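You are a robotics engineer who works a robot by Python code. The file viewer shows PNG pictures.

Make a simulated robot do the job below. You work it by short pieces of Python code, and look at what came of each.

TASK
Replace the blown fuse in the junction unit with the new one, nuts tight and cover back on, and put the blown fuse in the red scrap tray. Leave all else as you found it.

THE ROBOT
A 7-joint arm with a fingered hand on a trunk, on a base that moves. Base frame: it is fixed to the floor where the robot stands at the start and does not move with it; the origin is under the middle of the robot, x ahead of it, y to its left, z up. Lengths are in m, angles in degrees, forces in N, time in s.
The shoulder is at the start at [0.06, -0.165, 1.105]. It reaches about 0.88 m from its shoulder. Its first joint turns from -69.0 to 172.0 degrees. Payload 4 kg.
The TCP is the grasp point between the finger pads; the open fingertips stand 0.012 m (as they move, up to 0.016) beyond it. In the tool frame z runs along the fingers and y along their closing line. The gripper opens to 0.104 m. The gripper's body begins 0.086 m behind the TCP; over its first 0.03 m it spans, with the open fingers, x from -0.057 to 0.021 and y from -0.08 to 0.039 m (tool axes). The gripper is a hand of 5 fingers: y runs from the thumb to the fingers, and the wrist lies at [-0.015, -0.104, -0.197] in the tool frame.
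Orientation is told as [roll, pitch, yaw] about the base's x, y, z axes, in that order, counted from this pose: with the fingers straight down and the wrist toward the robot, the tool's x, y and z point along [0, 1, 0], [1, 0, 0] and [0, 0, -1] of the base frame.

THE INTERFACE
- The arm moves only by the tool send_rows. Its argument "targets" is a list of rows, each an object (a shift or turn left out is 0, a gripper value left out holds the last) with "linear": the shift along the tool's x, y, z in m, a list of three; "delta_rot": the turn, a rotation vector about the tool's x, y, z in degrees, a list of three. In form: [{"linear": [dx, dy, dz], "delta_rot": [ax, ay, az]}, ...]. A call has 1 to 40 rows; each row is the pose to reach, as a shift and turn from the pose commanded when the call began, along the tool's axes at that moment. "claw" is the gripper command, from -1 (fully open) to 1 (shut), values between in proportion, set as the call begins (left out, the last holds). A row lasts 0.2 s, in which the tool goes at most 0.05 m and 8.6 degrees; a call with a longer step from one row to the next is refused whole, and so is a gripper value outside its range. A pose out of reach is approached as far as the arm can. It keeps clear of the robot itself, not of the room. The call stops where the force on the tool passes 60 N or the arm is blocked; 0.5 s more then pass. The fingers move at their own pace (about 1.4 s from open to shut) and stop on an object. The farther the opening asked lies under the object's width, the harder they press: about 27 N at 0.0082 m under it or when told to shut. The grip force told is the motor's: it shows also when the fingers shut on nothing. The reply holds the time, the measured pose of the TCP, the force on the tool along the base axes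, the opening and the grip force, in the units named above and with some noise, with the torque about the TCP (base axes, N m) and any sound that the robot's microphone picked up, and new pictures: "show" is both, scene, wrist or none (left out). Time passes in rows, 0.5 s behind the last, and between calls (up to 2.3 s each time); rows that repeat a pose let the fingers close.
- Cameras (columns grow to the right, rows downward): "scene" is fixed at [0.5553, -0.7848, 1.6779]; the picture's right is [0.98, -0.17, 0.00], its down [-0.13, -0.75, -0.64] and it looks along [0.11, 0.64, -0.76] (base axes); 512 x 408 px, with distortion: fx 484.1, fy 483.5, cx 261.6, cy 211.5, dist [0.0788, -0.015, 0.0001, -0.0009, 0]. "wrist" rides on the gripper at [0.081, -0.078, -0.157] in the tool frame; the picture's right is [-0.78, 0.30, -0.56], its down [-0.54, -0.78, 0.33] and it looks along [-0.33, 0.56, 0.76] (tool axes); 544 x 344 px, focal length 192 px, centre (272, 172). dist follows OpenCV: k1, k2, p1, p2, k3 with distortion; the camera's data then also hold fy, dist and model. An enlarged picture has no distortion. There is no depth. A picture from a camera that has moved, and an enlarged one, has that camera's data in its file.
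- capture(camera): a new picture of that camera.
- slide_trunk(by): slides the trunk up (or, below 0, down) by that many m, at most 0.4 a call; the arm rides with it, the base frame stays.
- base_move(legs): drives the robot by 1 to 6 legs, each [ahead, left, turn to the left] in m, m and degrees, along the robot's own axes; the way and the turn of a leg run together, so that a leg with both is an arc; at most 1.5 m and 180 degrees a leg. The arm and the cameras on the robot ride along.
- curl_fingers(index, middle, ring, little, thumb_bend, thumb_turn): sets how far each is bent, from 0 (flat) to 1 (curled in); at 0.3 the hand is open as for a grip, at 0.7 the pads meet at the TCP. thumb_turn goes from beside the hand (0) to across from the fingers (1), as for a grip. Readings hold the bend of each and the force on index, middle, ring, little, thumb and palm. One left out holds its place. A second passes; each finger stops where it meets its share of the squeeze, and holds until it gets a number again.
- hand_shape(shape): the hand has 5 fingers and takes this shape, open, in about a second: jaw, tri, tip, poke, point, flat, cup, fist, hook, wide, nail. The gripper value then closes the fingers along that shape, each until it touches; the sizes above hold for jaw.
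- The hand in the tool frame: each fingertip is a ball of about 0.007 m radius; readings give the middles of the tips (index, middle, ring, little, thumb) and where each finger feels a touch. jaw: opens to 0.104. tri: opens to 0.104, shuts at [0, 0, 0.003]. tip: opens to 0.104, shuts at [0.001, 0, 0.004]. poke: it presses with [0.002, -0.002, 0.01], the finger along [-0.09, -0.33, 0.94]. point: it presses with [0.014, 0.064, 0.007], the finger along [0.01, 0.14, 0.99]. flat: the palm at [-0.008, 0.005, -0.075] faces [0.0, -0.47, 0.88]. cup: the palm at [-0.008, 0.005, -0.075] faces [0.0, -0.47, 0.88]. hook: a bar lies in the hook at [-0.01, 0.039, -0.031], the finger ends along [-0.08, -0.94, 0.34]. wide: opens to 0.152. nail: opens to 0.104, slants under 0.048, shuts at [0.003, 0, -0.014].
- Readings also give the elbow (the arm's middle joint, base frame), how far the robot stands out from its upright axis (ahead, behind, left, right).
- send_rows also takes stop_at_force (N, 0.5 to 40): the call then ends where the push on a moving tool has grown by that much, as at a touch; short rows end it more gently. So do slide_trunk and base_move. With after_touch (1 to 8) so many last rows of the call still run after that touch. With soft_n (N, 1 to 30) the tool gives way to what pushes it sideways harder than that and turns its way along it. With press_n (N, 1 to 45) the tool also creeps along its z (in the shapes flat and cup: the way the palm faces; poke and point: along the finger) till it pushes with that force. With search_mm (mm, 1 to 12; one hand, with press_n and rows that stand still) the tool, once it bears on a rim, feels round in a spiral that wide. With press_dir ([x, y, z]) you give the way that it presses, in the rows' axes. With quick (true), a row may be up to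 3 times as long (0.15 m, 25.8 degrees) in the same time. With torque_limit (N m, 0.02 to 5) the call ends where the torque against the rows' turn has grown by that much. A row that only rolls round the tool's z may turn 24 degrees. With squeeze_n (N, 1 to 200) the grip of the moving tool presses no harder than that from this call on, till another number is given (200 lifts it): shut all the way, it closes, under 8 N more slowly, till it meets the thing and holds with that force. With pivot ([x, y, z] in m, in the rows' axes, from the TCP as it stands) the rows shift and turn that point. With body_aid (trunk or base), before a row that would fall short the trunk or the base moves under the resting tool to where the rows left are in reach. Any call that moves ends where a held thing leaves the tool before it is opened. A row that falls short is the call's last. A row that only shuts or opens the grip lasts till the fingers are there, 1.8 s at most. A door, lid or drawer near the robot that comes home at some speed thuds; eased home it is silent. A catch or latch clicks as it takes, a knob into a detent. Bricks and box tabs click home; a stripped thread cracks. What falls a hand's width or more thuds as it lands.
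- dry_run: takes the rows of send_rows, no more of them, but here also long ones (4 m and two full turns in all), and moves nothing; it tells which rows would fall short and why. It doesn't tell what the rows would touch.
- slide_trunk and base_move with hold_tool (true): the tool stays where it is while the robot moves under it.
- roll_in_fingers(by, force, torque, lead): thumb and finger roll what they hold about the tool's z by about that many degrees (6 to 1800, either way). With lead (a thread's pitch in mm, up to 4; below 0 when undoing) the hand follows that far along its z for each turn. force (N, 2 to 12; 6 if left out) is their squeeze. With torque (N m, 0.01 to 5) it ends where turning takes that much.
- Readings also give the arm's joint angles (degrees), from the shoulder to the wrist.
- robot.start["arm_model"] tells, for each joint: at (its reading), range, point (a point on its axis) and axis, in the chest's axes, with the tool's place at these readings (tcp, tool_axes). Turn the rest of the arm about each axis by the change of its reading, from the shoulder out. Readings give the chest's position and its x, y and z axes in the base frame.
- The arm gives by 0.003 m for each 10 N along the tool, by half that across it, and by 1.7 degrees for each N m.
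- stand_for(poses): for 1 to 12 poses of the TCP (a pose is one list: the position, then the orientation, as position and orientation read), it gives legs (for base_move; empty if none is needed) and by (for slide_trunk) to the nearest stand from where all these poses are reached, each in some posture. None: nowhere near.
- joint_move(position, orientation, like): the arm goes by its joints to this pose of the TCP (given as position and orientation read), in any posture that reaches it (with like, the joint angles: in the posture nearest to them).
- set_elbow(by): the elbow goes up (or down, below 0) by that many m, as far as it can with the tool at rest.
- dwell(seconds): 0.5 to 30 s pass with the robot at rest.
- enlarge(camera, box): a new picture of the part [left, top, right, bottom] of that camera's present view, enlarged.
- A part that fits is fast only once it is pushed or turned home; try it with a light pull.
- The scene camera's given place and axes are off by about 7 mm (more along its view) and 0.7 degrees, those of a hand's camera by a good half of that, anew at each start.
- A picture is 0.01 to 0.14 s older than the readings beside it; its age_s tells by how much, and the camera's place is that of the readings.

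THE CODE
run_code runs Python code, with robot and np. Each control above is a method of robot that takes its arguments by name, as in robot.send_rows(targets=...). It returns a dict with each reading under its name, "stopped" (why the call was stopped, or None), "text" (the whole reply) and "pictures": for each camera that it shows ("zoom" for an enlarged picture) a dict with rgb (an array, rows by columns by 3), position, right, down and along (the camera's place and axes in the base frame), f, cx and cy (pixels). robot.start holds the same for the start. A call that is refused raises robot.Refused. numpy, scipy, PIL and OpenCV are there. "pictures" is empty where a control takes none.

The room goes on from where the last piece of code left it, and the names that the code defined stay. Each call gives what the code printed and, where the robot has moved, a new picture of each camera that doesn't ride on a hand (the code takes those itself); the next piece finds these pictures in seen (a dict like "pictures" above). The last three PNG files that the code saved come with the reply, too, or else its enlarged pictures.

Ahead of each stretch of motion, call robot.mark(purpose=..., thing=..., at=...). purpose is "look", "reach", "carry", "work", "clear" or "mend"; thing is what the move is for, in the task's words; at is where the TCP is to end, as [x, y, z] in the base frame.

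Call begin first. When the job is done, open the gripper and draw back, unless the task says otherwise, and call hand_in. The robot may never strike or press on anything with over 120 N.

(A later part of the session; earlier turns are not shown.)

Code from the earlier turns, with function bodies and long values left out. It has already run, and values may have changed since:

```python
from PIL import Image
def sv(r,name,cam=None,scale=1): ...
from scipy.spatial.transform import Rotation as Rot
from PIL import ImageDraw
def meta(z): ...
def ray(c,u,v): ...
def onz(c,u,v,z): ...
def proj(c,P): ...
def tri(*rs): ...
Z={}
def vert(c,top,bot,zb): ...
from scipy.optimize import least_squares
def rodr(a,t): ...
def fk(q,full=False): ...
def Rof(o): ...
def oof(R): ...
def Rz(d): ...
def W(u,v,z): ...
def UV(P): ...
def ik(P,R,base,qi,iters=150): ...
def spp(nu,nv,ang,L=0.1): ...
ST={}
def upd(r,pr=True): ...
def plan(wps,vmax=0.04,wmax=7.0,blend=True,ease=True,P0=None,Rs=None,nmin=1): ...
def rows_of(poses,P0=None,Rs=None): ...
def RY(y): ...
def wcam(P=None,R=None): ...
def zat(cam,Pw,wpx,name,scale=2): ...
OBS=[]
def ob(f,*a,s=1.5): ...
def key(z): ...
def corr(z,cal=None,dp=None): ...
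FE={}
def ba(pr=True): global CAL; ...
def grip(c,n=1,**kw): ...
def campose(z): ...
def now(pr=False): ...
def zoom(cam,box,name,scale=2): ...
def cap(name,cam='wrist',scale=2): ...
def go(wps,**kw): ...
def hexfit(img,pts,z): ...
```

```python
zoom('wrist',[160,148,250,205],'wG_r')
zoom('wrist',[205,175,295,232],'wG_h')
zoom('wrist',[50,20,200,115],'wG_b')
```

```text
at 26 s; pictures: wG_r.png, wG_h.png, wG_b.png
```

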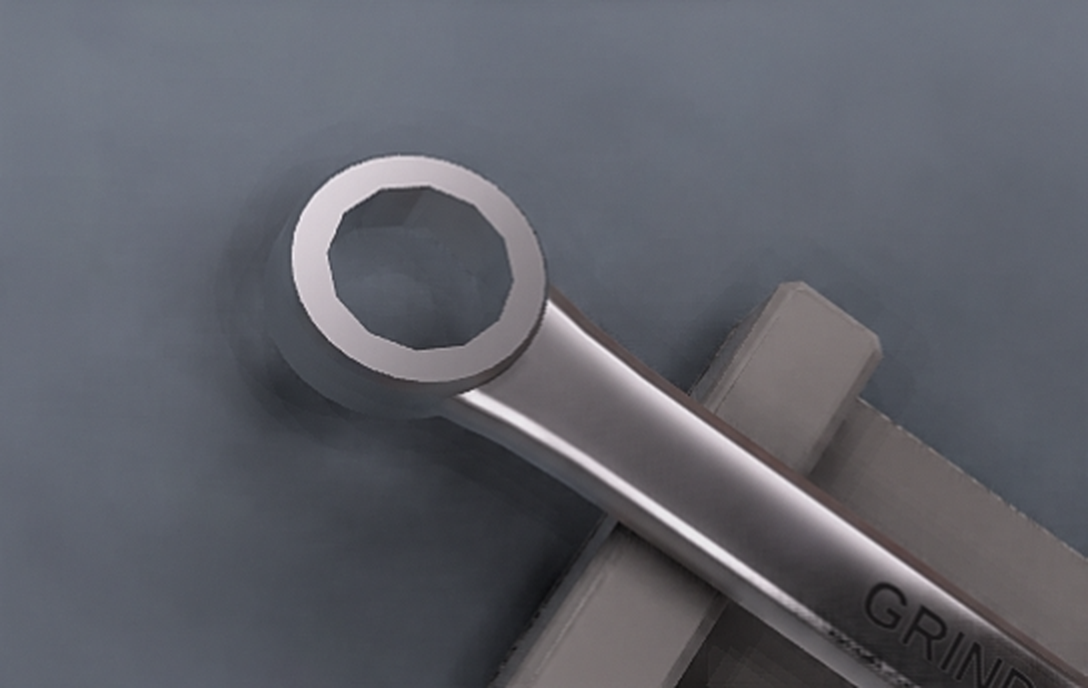

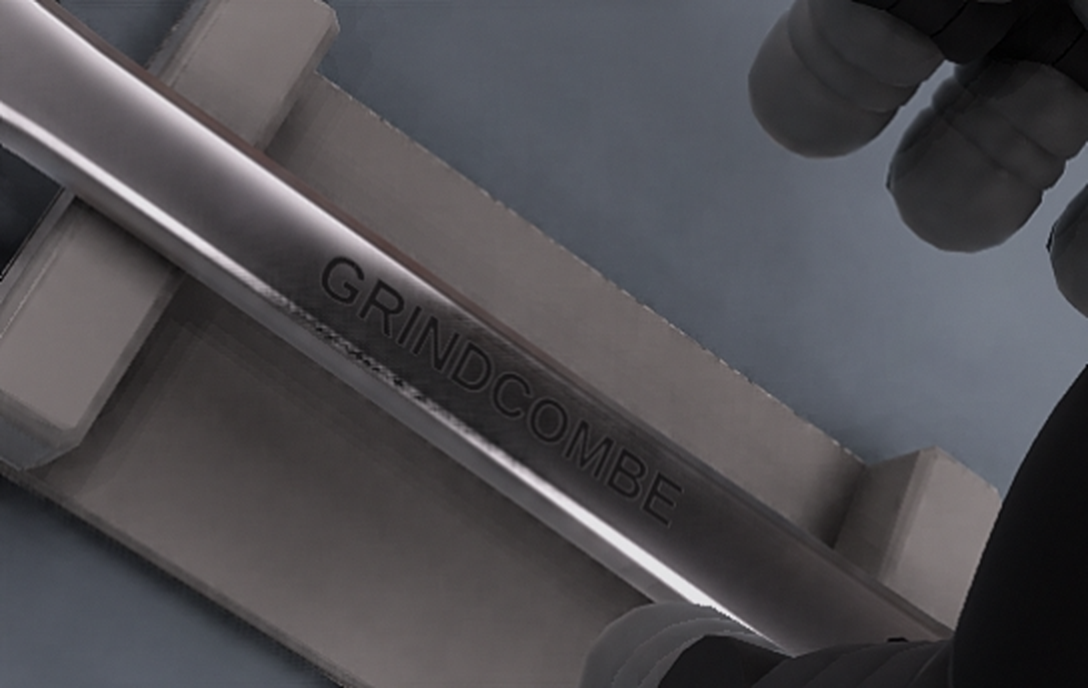

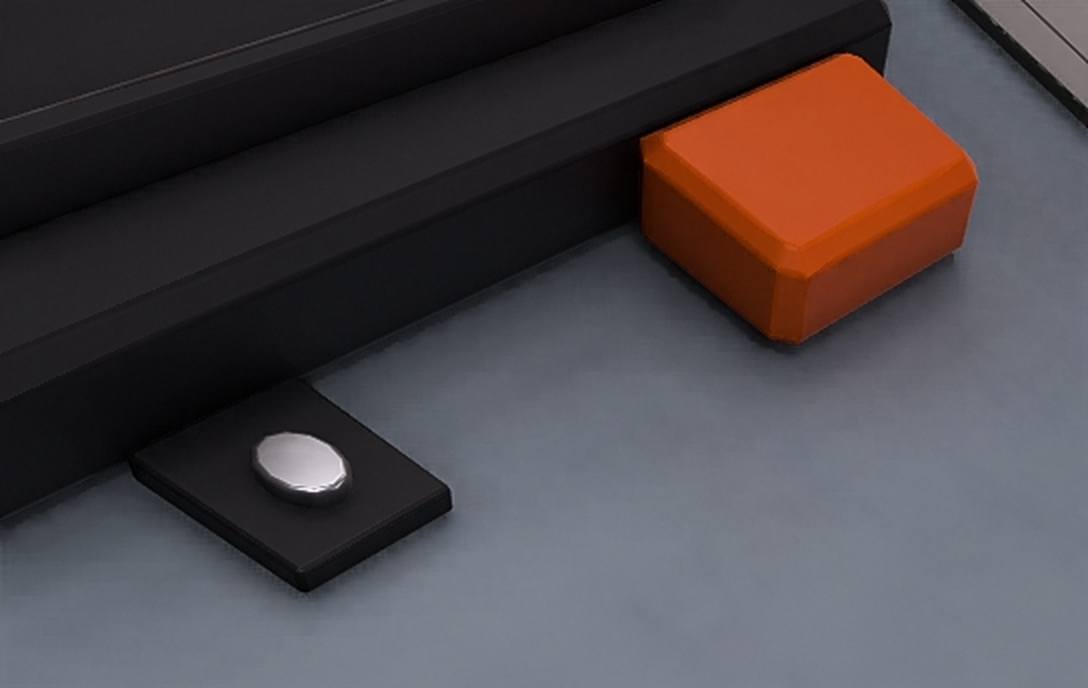

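```python
ob('ring',('wG_r',420,268))
ob('G',('wG_h',342,281),('wF_sp',512,566),('s_ring',543,769),s=2)
ob('E',('wG_h',663,502),('wF_sp',665,648),('wB_3',869,645),s=2)
ob('bar1',('wG_r',878,345),('s_ring',650,622),('wF_sp',466,350),s=4)
ob('bar2',('wG_h',935,452),('wF_sp',775,524),('wB_3',927,527),s=4)
ob('rivR',('wG_b',300,460),('sB_5',308,637),s=2)
ob('plate',('wG_h',866,463),('wF_sp',720,504),('wB_3',876,514),s=4)
ba()
c=corr(Z['wG_r'])
pts=[(383,188),(431,186),(476,205),(505,238),(514,281),(499,320),(464,345),(416,351),(370,332),(338,297),(327,252),(346,212)]
Q=np.array([onz(c,*p,FE['ring'][2]) for p in pts]); m=Q.mean(0); d=Q-m
print(UV(m),np.linalg.norm(d,axis=1).mean(),(np.degrees(np.angle(np.sum(np.exp(12j*np.arctan2(d[:,1],d[:,0])))))/12)%30)
print([np.linalg.norm(onz(c,*p,FE['ring'][2])-m) for p in [(405,155),(292,258),(435,382),(546,275)]])
print(vert(c,(375,370),(360,413),FE['ring'][2]-0.009))
c=corr(Z['wG_h']); print([UV(onz(c,*p,FE['G'][2]-0.002)) for p in [(600,392),(500,490)]])
```

```text
cal mm/deg [-2.21 -3.15 -7.91  0.06  0.31 -0.03 -0.52  1.42 -5.16  0.23 -0.   -0.08] 
sd [2.26 1.57 1.41 0.09 0.13 0.1  0.59 0.49 0.6  0.09 0.12 0.1 ]
rms 0.49627351304087536 []
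E [ 0.6696 -0.5617  0.8727] uv [ 0.4851 -0.7271  0.8727] sd [0.6 0.6 1. ]
G [ 0.6591 -0.5258  0.8727] uv [ 0.485  -0.6897  0.8727] sd [0.5 0.5 0.8]
bL [ 0.658  -0.1403  0.9003] uv [ 0.5921 -0.3193  0.9003] sd [0.6 0.8 1.2]
bR [ 0.6895 -0.2483  0.9009] uv [ 0.5921 -0.4318  0.9009] sd [0.5 0.5 0.8]
bar1 [ 0.6793 -0.507   0.8665] uv [ 0.5096 -0.6773  0.8665] sd [0.6 0.5 1. ]
bar2 [ 0.7013 -0.5822  0.8677] uv [ 0.5097 -0.7557  0.8677] sd [0.9 0.9 1.3]
c1 [ 0.534  -0.112   0.9251] uv [ 0.4811 -0.2574  0.9251] sd [0.7 0.8 1.9]
c2 [ 0.6775 -0.0701  0.9248] uv [ 0.6306 -0.2574  0.9248] sd [1.  1.  1.6]
c4 [ 0.6014 -0.3414  0.9258] uv [ 0.4814 -0.4965  0.9258] sd [0.5 0.5 0.7]
hd1 [ 0.6307 -0.1758  0.9485] uv [ 0.556  -0.3458  0.9485] sd [1.  0.8 1.7]
k1 [ 0.8895 -0.1477  1.09  ] uv [ 0.8123 -0.3914  1.09  ] sd [0.8 0.6 0.8]
k2 [ 0.9154 -0.23    1.0953] uv [ 0.814  -0.4776  1.0953] sd [0.8 0.6 0.9]
k3 [ 0.7636 -0.1826  0.8616] uv [ 0.6816 -0.3896  0.8616] sd [0.8 0.8 1.3]
nh1 [0.7888 0.2391 0.8669] uv [0.8242 0.0081 0.8669] sd [0.7 1.  1.1]
nh2 [0.8325 0.1353 0.8678] uv [ 0.837  -0.1038  0.8678] sd [0.7 1.1 1.2]
plate [ 0.7008 -0.5808  0.857 ] uv [ 0.5096 -0.7542  0.857 ] sd [0.9 0.9 1.3]
ring [ 0.6461 -0.4784  0.8742] uv [ 0.4858 -0.6405  0.8742] sd [0.5 0.5 0.8]
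rivR [ 0.6311 -0.3557  0.8588] uv [ 0.5059 -0.5185  0.8588] sd [0.7 1.3 2. ]
sL [ 0.5924 -0.1593  0.913 ] uv [ 0.5239 -0.3192  0.913 ] sd [0.5 0.9 1.5]
sR [ 0.6239 -0.2676  0.9138] uv [ 0.5238 -0.4319  0.9138] sd [0.5 0.4 0.8]
tA [ 0.5927 -0.115   0.9268] uv [ 0.5366 -0.2767  0.9268] sd [0.7 0.7 1.3]
tB [ 0.6368 -0.1252  0.9273] uv [ 0.5761 -0.2989  0.9273] sd [0.7 0.6 1.2]
tC [ 0.6049 -0.1571  0.9279] uv [ 0.5365 -0.3206  0.9279] sd [0.7 0.6 1.1]
tc1 [0.3168 0.1899 0.8444] uv [0.3574 0.0933 0.8444] sd [1.1 1.2 2. ]
[ 0.4864 -0.6405  0.8742] 0.007429876932124959 15.88022324025093
[np.float64(0.010077771533474866), np.float64(0.010160016775342682), np.float64(0.010094891505052142), np.float64(0.010059640116237367)]
(array([ 0.6379, -0.4842,  0.8652]), array([ 0.6376, -0.4831,  0.8747]))
[array([ 0.4917, -0.7171,  0.8707]), array([ 0.478 , -0.7125,  0.8707])]
at 26 s; pictures: none, as the robot has not moved
```

```python
Pg=W(0.4855,-0.7175,0.8725)
r=go([(Pg,RY(20.3))],vmax=0.012)
zat('wrist',W(0.485,-0.71,0.87),150,'wH_s')
```

```text
t 27.5 P [0.6669, -0.5501, 0.8717] uv [ 0.4857 -0.7152  0.8717] o [0.0, -0.1, 20.6] F [-0.2, 0.1, 0.9] T [-0.02, 0.03, 0.0] w 0.0409 ff 0.1 stop None
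    ["joints allow a turn about the tool's z of: [10.0, -20.0]"]
    err mm [-0.5  2.3 -0.8] q [72.8, 87.2, -112.9, 50.2, 159.7, -39.4, -73.5]
    settled err mm [ 0.1  0.9 -0.8] [ 0.09 -0.18  0.06]
at 28 s; pictures: scene, wH_s.png
```

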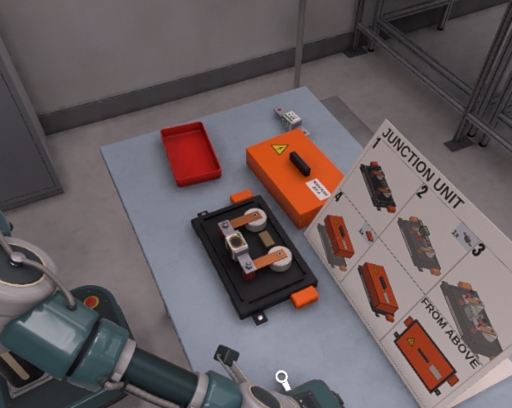

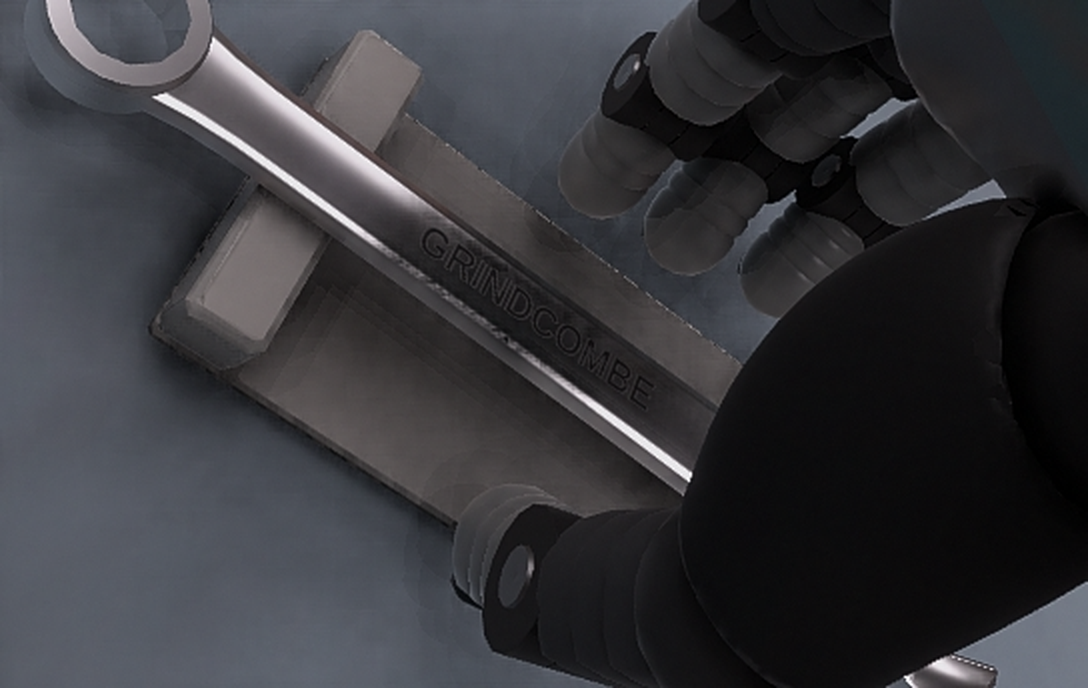

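```python
r=grip(1.0)
print(r['finger forces'],r['fingertips'])
SP_GRIP=now(True)
zoom('wrist',[140,130,300,231],'wI_s')
zoom('scene',[240,340,325,408],'sI_s')
```

```text
t 29.2 P [0.6668, -0.5505, 0.8719] uv [ 0.4855 -0.7155  0.8719] o [0.0, -0.1, 20.6] F [-0.4, -0.2, 0.1] T [-0.04, 0.03, -0.01] w 0.0098 ff 26.5 stop None
    ['mean force: [-0.01, 0.19, 0.07]', 'touch: [[0.0062, 0.0057, 0.0042], [-0.0097, 0.0028, 0.0029], [-0.027, 0.0011, 0.0033], -, [0.001, -0.0076, 0.0014]]', "joints allow a turn about the tool's z of: [10.0, -20.0]"]
[11.6, 4.7, 3.0, 0.0, 18.4, 0.0] [[0.006, 0.0104, 0.0043], [-0.0111, 0.0078, 0.0042], [-0.0264, 0.0056, 0.0007], [-0.0428, 0.0071, -0.013], [0.0011, -0.0129, 0.0016]]
now [ 0.6673 -0.5519  0.872 ] uv [ 0.4856 -0.717   0.872 ] [-0.02 -0.21 20.36]
at 29 s; pictures: scene, wI_s.png, sI_s.png
```

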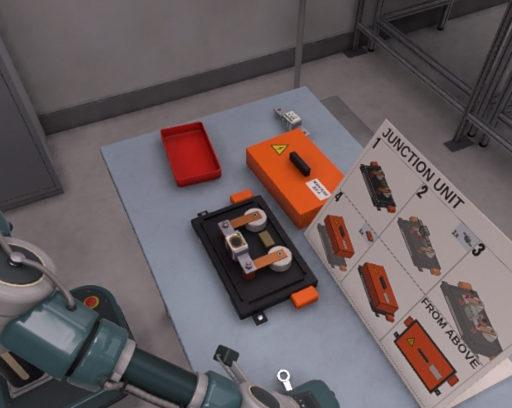

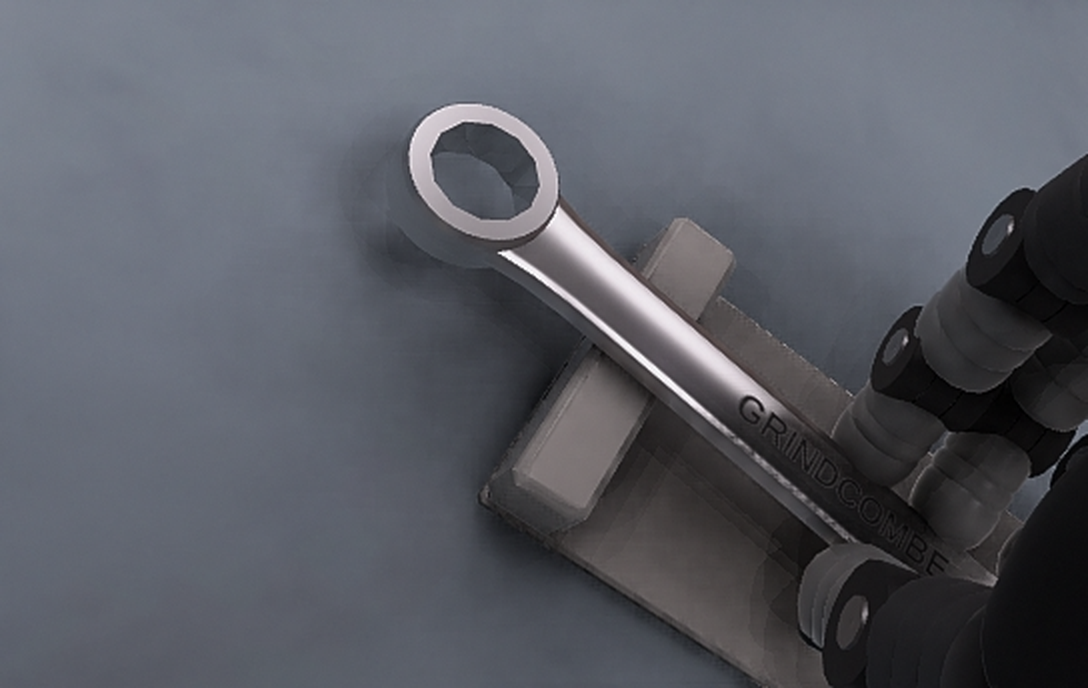

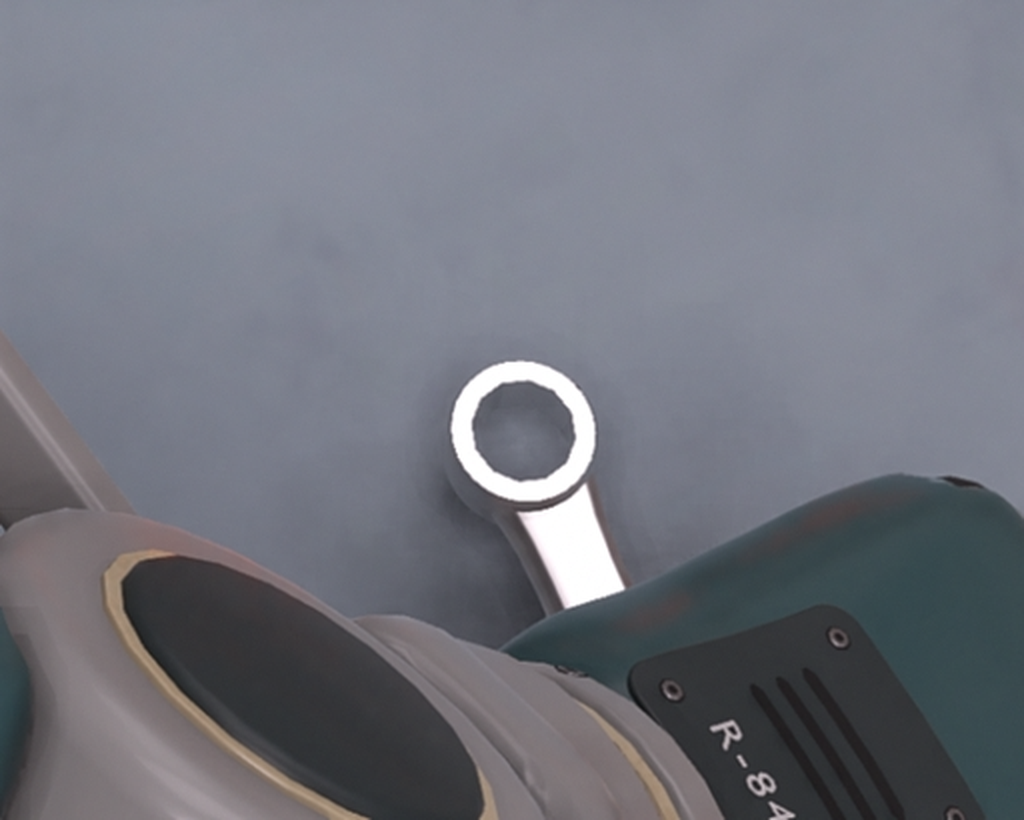

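```python
from scipy.ndimage import map_coordinates, gaussian_filter
def projN(c,Ps):
    d=np.asarray(Ps)-c['position']; w=d@c['along']
    return np.stack([c['cx']+c['f']*(d@c['right'])/w,c['cy']+c['f']*(d@c['down'])/w],-1)
RO,RI=0.01008,0.00743
def ring_pts(n=72):
    a=np.linspace(0,2*np.pi,n,endpoint=False)+np.pi/n
    o=np.stack([np.cos(a),np.sin(a),0*a],1)
    loc=(a%(np.pi/6))-np.pi/12
    ri=RI*np.cos(np.pi/12)/np.cos(loc)
    return o*RO,o*ri[:,None],o
def draw(img,curves,name,crop=None,sc=1):
    im=Image.fromarray(Z[img]['rgb']).convert('RGB')
    if crop is not None: im=im.crop(crop).resize((int((crop[2]-crop[0])*sc),int((crop[3]-crop[1])*sc)),Image.LANCZOS)
    d=ImageDraw.Draw(im); c=corr(Z[img])
    for Ps,col in curves:
        q=projN(c,Ps)
        if crop is not None: q=(q-crop[:2])*sc
        for x,y in q: d.ellipse([x-1,y-1,x+1,y+1],fill=col)
    im.save(name+'.png')
def edges(img,Ps,Ns,sign,rng,sig=1.5):
    """search along the normals (3D) for strongest edge of the given sign; returns pixel, normal, strength"""
    c=corr(Z[img]); g=gaussian_filter(Z[img]['rgb'].astype(float).mean(2),sig)
    p=projN(c,Ps); n=projN(c,Ps+Ns*1e-4)-p; n/=np.linalg.norm(n,axis=1)[:,None]
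    t=np.arange(-rng,rng+.01,0.25); xy=p[:,None]+t[None,:,None]*n[:,None]
    v=map_coordinates(g,[xy[...,1]-.5,xy[...,0]-.5],order=1,mode='nearest'); dv=np.gradient(v,axis=1)*4
    dv=np.abs(dv) if sign==0 else dv*sign
    k=dv.argmax(1); return p+t[k][:,None]*n,n,dv.max(1)
def fit_ring(imgs,C,Rr,rngs=(14,7,4),signs=None,fixz=False):
    o,i_,N=ring_pts(); signs=signs or {}
    for rng in rngs:
        E=[]
        for im in imgs:
            sg=signs.get(im,1)
            for L,s in((o,-sg),(i_,sg)):
                e,n,st=edges(im,C+L@Rr.T,N@Rr.T,s,rng); ok=st>max(2,0.25*np.percentile(st,70)); E.append((corr(Z[im]),L[ok],e[ok],n[ok]))
        def res(x):
            R=Rot.from_rotvec(x[3:]).as_matrix()@Rr
            return np.concatenate([((projN(c,C+x[:3]+L@R.T)-e)*n).sum(1) for c,L,e,n in E])
        s=least_squares(res,np.zeros(6),x_scale=[1e-4]*3+[1e-2]*3,loss='cauchy',f_scale=0.8)
        C=C+s.x[:3];Rr=Rot.from_rotvec(s.x[3:]).as_matrix()@Rr
    return C,Rr,np.median(np.abs(s.fun))
def show_ring(img,C,Rr,name,extra=[]):
    o,i_,N=ring_pts(144); p=projN(corr(Z[img]),C[None])[0]; h=170
    draw(img,[(C+o@Rr.T,'red'),(C+i_@Rr.T,'lime')]+extra,name,crop=np.array([p[0]-h,p[1]-h,p[0]+h,p[1]+h]).astype(int),sc=2)
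def rep(C,Rr,z):
    print('ring uv',UV(C),'rpy(handle frame)',Rot.from_matrix(Rr).as_euler('xyz',degrees=True).round(1),'tool',z['R'].T@(C-z['P']))
C,Rr,e=fit_ring(['wG_r'],FE['ring'],Rz(106.3)); print(e); rep(C,Rr,Z['wG_r'])
C0,e=tri(ray(corr(Z['wI_s']),484,171),ray(corr(Z['sI_s']),523,431)); print(UV(C0),e)
zat('wrist',C0,90,'wI_r')
C,Rr,e=fit_ring(['wI_r'],C0,Rz(103)); print(e); rep(C,Rr,Z['wI_r'])
show_ring('wI_r',C,Rr,'o1')
```

```text
0.23613326208826946
ring uv [ 0.4848 -0.6405  0.8774] rpy(handle frame) [ 3.3 -3.2 99.9] tool [0.08   0.0029 0.0267]
[ 0.4897 -0.6405  0.8753] [0.0004292764717305448, 0.00042927647173062524]
0.4595432430453954
ring uv [ 0.453  -0.6403  0.9375] rpy(handle frame) [  34.9   23.8 -149.1] tool [ 0.0787 -0.0268 -0.0656]
at 29 s; pictures: wI_r.png, o1.png
```

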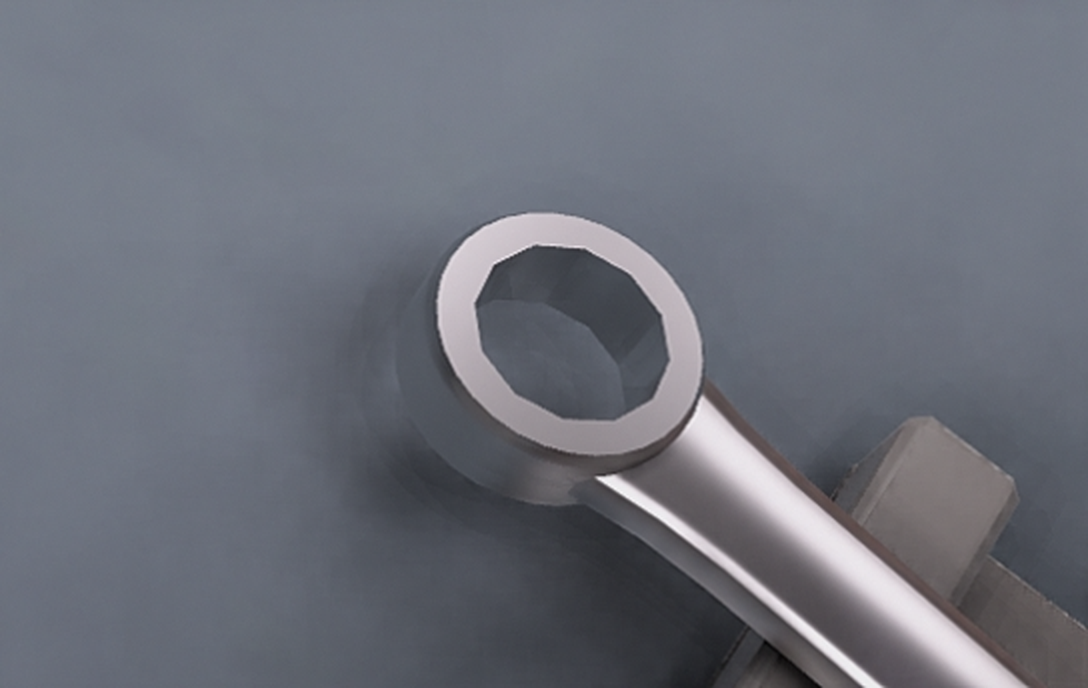

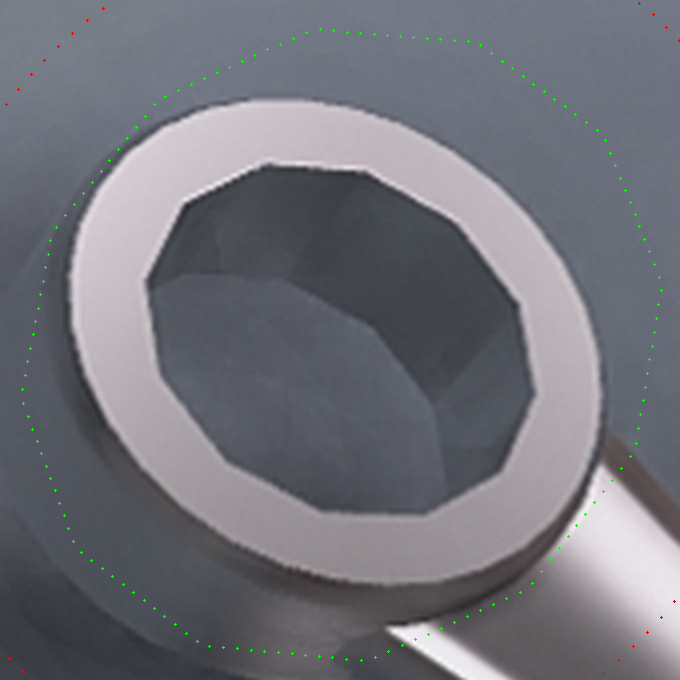

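```python
def pnp_ring(img,pts,k0,C,Rr,extra=None):
    """pts clockwise in the picture; k0 = index of the corner toward the handle (ring frame: -x)"""
    c=corr(Z[img]); a=np.pi-(np.arange(12)-k0)*np.pi/6
    L=np.stack([np.cos(a),np.sin(a),0*a],1)*RI; pts=np.array(pts,float)
    ok=~np.isnan(pts[:,0])
    def res(x):
        R=Rot.from_rotvec(x[3:]).as_matrix()@Rr
        r=(projN(c,C+x[:3]+L[ok]@R.T)-pts[ok]).ravel()
        if extra: r=np.r_[r,3*(proj(corr(Z[extra[0]]),C+x[:3])-extra[1:])]
        return r
    s=least_squares(res,np.zeros(6),x_scale=[1e-4]*3+[1e-2]*3)
    return C+s.x[:3],Rot.from_rotvec(s.x[3:]).as_matrix()@Rr,np.sqrt(np.mean(s.fun**2))
pts=[(538,244),(586,248),(631,272),(663,315),(671,359),(654,398),(617,420),(563,419),(514,394),(481,350),(474,303),(493,265)]
C,Rr,e=pnp_ring('wI_r',pts,5,C0,Rz(103)); print(e); rep(C,Rr,Z['wI_r'])
C,Rr,e=pnp_ring('wI_r',pts,5,C0,Rz(103),('sI_s',523,431)); print(e); rep(C,Rr,Z['wI_r'])
ptsG=[(383,188),(431,186),(476,205),(505,238),(514,281),(499,320),(464,345),(416,351),(370,332),(338,297),(327,252),(346,212)]
Cg,Rg,e=pnp_ring('wG_r',ptsG,5,FE['ring'],Rz(106.3)); print(e); rep(Cg,Rg,Z['wG_r'])
o,i_,N=ring_pts(144)
show_ring('wI_r',C,Rr,'o1',[(C+(i_-[0,0,0.009])@Rr.T,'yellow')])
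```

```text
0.9194890913388225
ring uv [ 0.4901 -0.6404  0.8757] rpy(handle frame) [  3.2   0.9 101.4] tool [ 0.076   0.0099 -0.0036]
3.6198859710277045
ring uv [ 0.4897 -0.6405  0.876 ] rpy(handle frame) [  3.5   0.7 101.4] tool [ 0.076   0.0096 -0.004 ]
0.6082173207796111
ring uv [ 0.4863 -0.6405  0.8743] rpy(handle frame) [  0.2  -0.3 106. ] tool [0.0799 0.0044 0.0298]
at 29 s; pictures: o1.png
```

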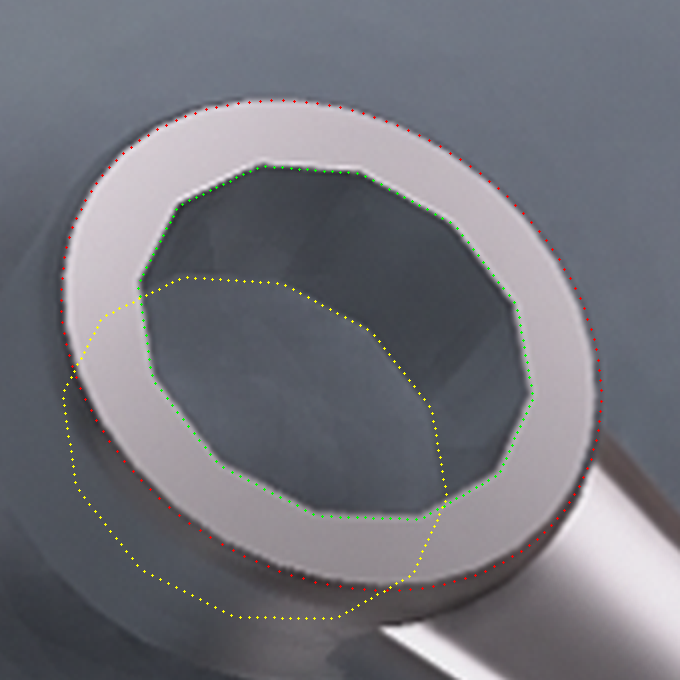

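```python
C,Rr,e=pnp_ring('wI_r',pts,5,C0,Rz(103))
SP={'c':Z['wI_r']['R'].T@(C-Z['wI_r']['P']),'R':Z['wI_r']['R'].T@Rr}
def sp_pose(Cw,yaw,Rw=None):
    R=(Rz(yaw) if Rw is None else Rw)@SP['R'].T; return Cw-R@SP['c'],R
def fit_ring(img,C,Rr,coarse=40,rngs=(6,4,3)):
    o,i_,N=ring_pts(96); c=corr(Z[img]); g=gaussian_filter(Z[img]['rgb'].astype(float).mean(2),2.0)
    # coarse 2-D shift on the annulus' contrast
    mid_=projN(c,C+(0.5*(o+i_))@Rr.T); ins=projN(c,C+(i_*0.9)@Rr.T); out=projN(c,C+(o*1.08)@Rr.T)
    a=projN(c,C+(i_*1.08)@Rr.T); b=projN(c,C+(o*0.93)@Rr.T)
    def val(p,s): return map_coordinates(g,[p[:,1]+s[1]-.5,p[:,0]+s[0]-.5],order=1,mode='nearest')
    best=max(((np.minimum(np.abs(val(a,s)-val(ins,s)),40).mean()+np.minimum(np.abs(val(b,s)-val(out,s)),40).mean()-2*np.minimum(np.abs(val(a,s)-val(b,s)),40).mean(),s) for s in [(x,y) for x in range(-coarse,coarse+1,3) for y in range(-coarse,coarse+1,3)]))
    s=best[1]; w=(C-c['position'])@c['along']; C=C+(c['right']*s[0]+c['down']*s[1])*w/c['f']
    for rng in rngs:
        E=[]
        for L in (o,i_):
            e,n,st=edges(img,C+L@Rr.T,N@Rr.T,0,rng,1.2); ok=st>max(1.5,0.2*np.percentile(st,70)); E.append((L[ok],e[ok],n[ok]))
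        def res(x):
            R=Rot.from_rotvec(x[3:]).as_matrix()@Rr
            return np.r_[np.concatenate([((projN(c,C+x[:3]+L@R.T)-e)*n).sum(1)*wt for (L,e,n),wt in zip(E,(0.5,1))]),x[:3]/0.004,x[3:]/0.1]
        s=least_squares(res,np.zeros(6),x_scale=[1e-4]*3+[1e-2]*3,loss='soft_l1',f_scale=0.7)
        C=C+s.x[:3];Rr=Rot.from_rotvec(s.x[3:]).as_matrix()@Rr
    return C,Rr,np.median(np.abs(s.fun))
C2,Rr2,e=fit_ring('wI_r',C,Rr); print(e); rep(C2,Rr2,Z['wI_r'])
NR=W(0.5238,-0.4319,0.9063); NL=W(0.5238,-0.3192,0.9063)
Ph,Rh=sp_pose(NR+[0,0,0.022],82)
print(UV(Ph),oof(Rh))
P,R=now()
wp=[(P+[0,0,0.085],R),(Ph+[0,0,0.03],Rh),(Ph,Rh)]
go(wp,dry=True)
robot.mark(purpose='carry',thing='spanner to the right nut',at=Ph.round(4).tolist())
r=go(wp,vmax=0.035)
print(r['finger forces'])
def look_ring(name,**kw):
    P,R=now(); C=P+R@SP['c']; Rr=R@SP['R']
    zat('wrist',C-[0,0,0.004],90,name)
    C,Rr,e=fit_ring(name,C,Rr,**kw); print('fit',round(e,2),end=' '); rep(C,Rr,Z[name]); return C,Rr
C,Rr=look_ring('wJ_r'); show_ring('wJ_r',C,Rr,'o1')
zat('scene',NR,85,'sJ')
```

```text
0.24569498027578754
ring uv [ 0.4905 -0.6404  0.8748] rpy(handle frame) [  4.    0.4 104.3] tool [ 0.076   0.0104 -0.0028]
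[ 0.4944 -0.5027  0.9236] [ 0.3234 -3.5315  1.0031]
10 every row is in reach
fingertips at the last pose, as now bent (base frame): [[0.627, -0.337, 0.92], [0.625, -0.354, 0.92], [0.622, -0.37, 0.922], [0.624, -0.386, 0.936], [0.604, -0.342, 0.92]]
t 32.2 P [0.6168, -0.3412, 0.9259] uv [ 0.4962 -0.5006  0.9259] o [0.4, -3.3, 0.9] F [-0.9, -0.6, 1.2] T [0.06, -0.04, -0.01] w 0.0 ff 24.4 stop stopped in row 11: the held thing left the tool; the commanded pose is now the measured one
    ["joints allow a turn about the tool's z of: [140.0, -10.0]", 'stopped in row 11: the held thing left the tool; the commanded pose is now the measured one']
    err mm [1.1 2.5 2.3] q [70.3, 102.8, -96.7, 113.5, 46.8, -33.8, 56.2]
    settled err mm [-0.7  2.   3.4] [ 0.05  0.13 -0.24]
[0.1, 0.0, 0.1, 0.0, 0.1, 0.0]
fit 1.09 ring uv [ 0.5163 -0.426   0.9428] rpy(handle frame) [  0.3 -15.5  87.8] tool [ 0.0779  0.0021 -0.0152]
at 32 s; pictures: scene, wJ_r.png, o1.png, sJ.png
```

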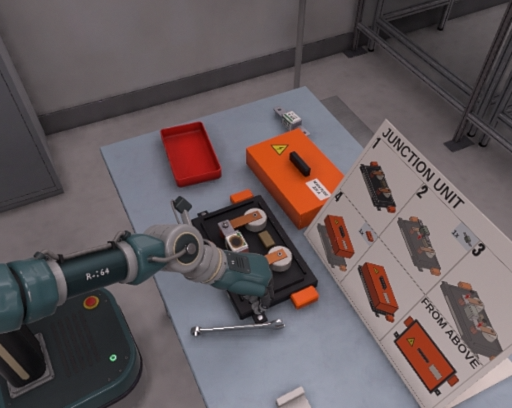

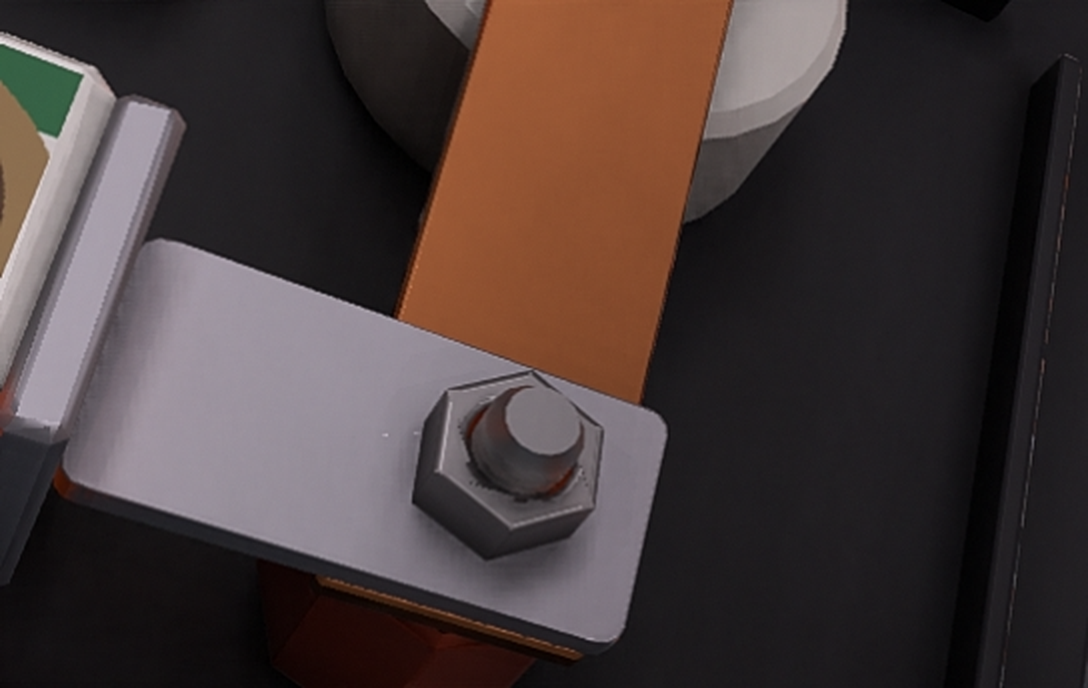

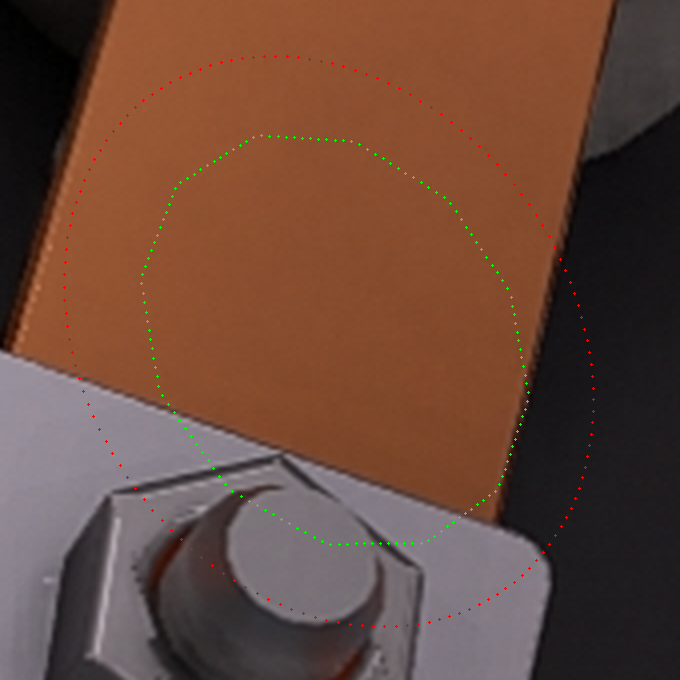

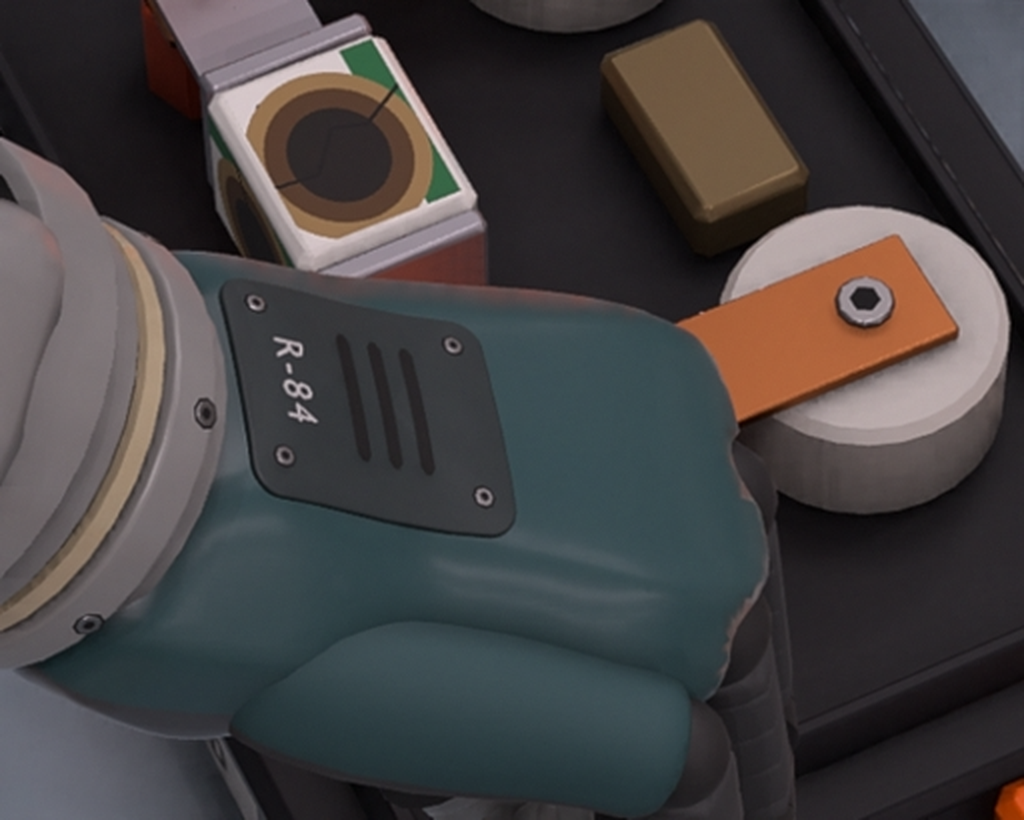

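```python
print(ST['r']['text'])
zoom('scene',[180,280,300,376],'sK')
cap('wK')
zoom('scene',[0,0,512,408],'sK_all')
```

```text
clock: 32.2
position: [0.6168, -0.3412, 0.9259]
orientation: [0.4, -3.3, 0.9]
wrist_force: [-0.9, -0.6, 1.2]
torque: [0.06, -0.04, -0.01]
gripper_width: 0.0
finger_force: 24.4
shape: jaw
bend: [0.69, 0.71, 0.71, 0.71, 0.7, 1.0]
finger forces: [0.1, 0.0, 0.1, 0.0, 0.1, 0.0]
fingertips: [[0.0063, 0.0056, 0.0054], [-0.0112, 0.0029, 0.0046], [-0.0276, 0.0039, -0.0001], [-0.0434, 0.0048, -0.0129], [-0.0013, -0.0047, 0.0026]]
joint angles: [70.3, 102.8, -96.7, 113.5, 46.8, -33.8, 56.2]
elbow: [0.2423, -0.4917, 1.2575]
joints allow a turn about the tool's z of: [140.0, -10.0]
trunk travel left (down, up): [-0.736, 0.174]
robot x, y, heading: [0.0615, -0.0191, 20.1]
stands out: [0.447, 0.24, 0.24, 0.564]
chest position: [0.0687, -0.0285, 1.2404]
chest axes: [[0.9397, 0.3421, -0.0008], [-0.3421, 0.9397, 0.0042], [0.0022, -0.0037, 1.0]]
stopped in row 11: the held thing left the tool; the commanded pose is now the measured one
at 32 s; pictures: sK.png, wK.png, sK_all.png
```

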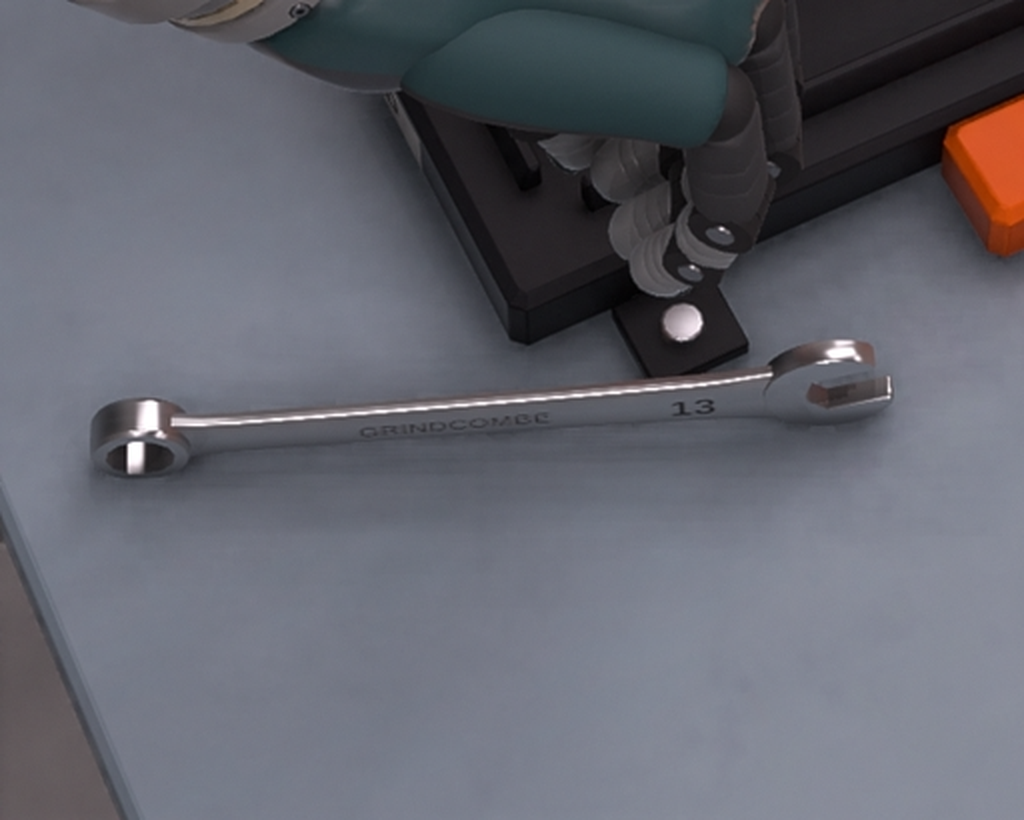

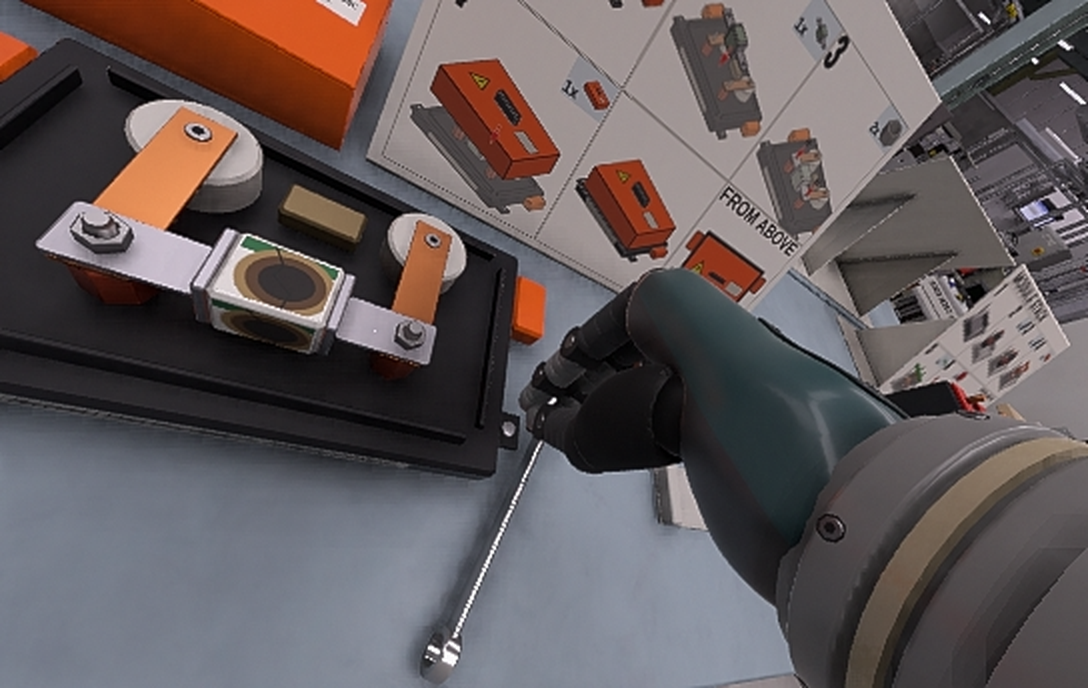

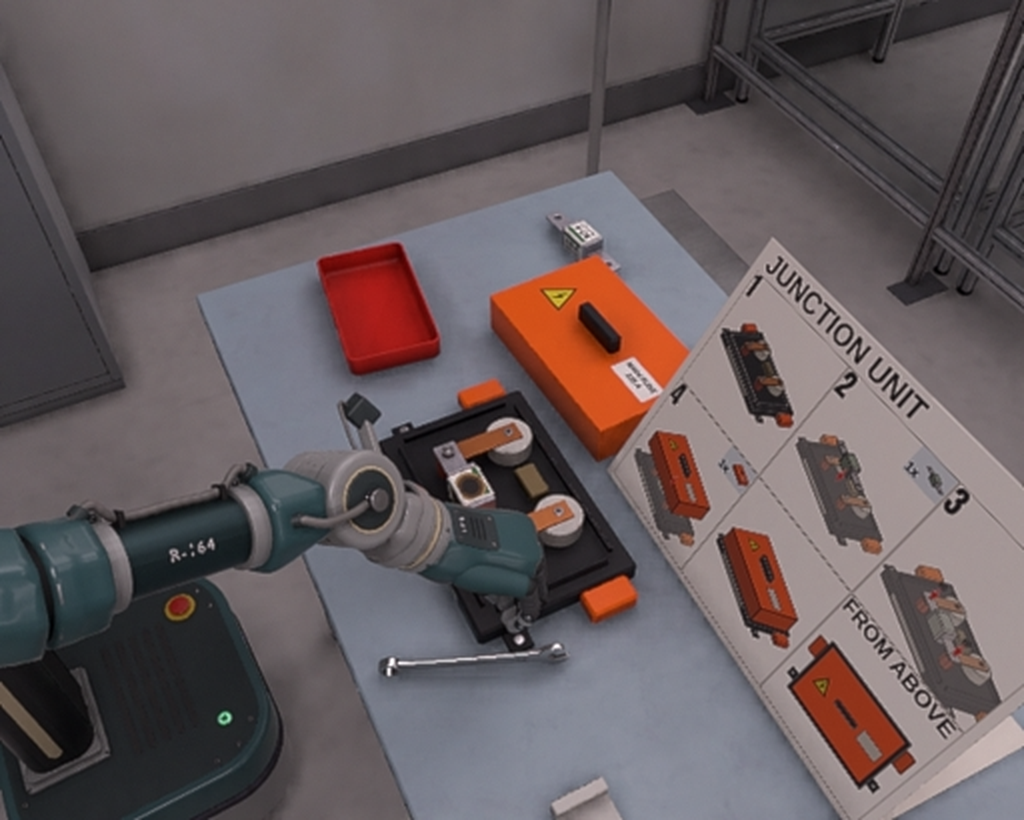

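```python
zoom('scene',[235,300,295,348],'sK_o')
zoom('wrist',[190,255,280,344],'wK_r')
zoom('wrist',[215,195,325,290],'wK_o')
```

```text
at 32 s; pictures: sK_o.png, wK_r.png, wK_o.png
```

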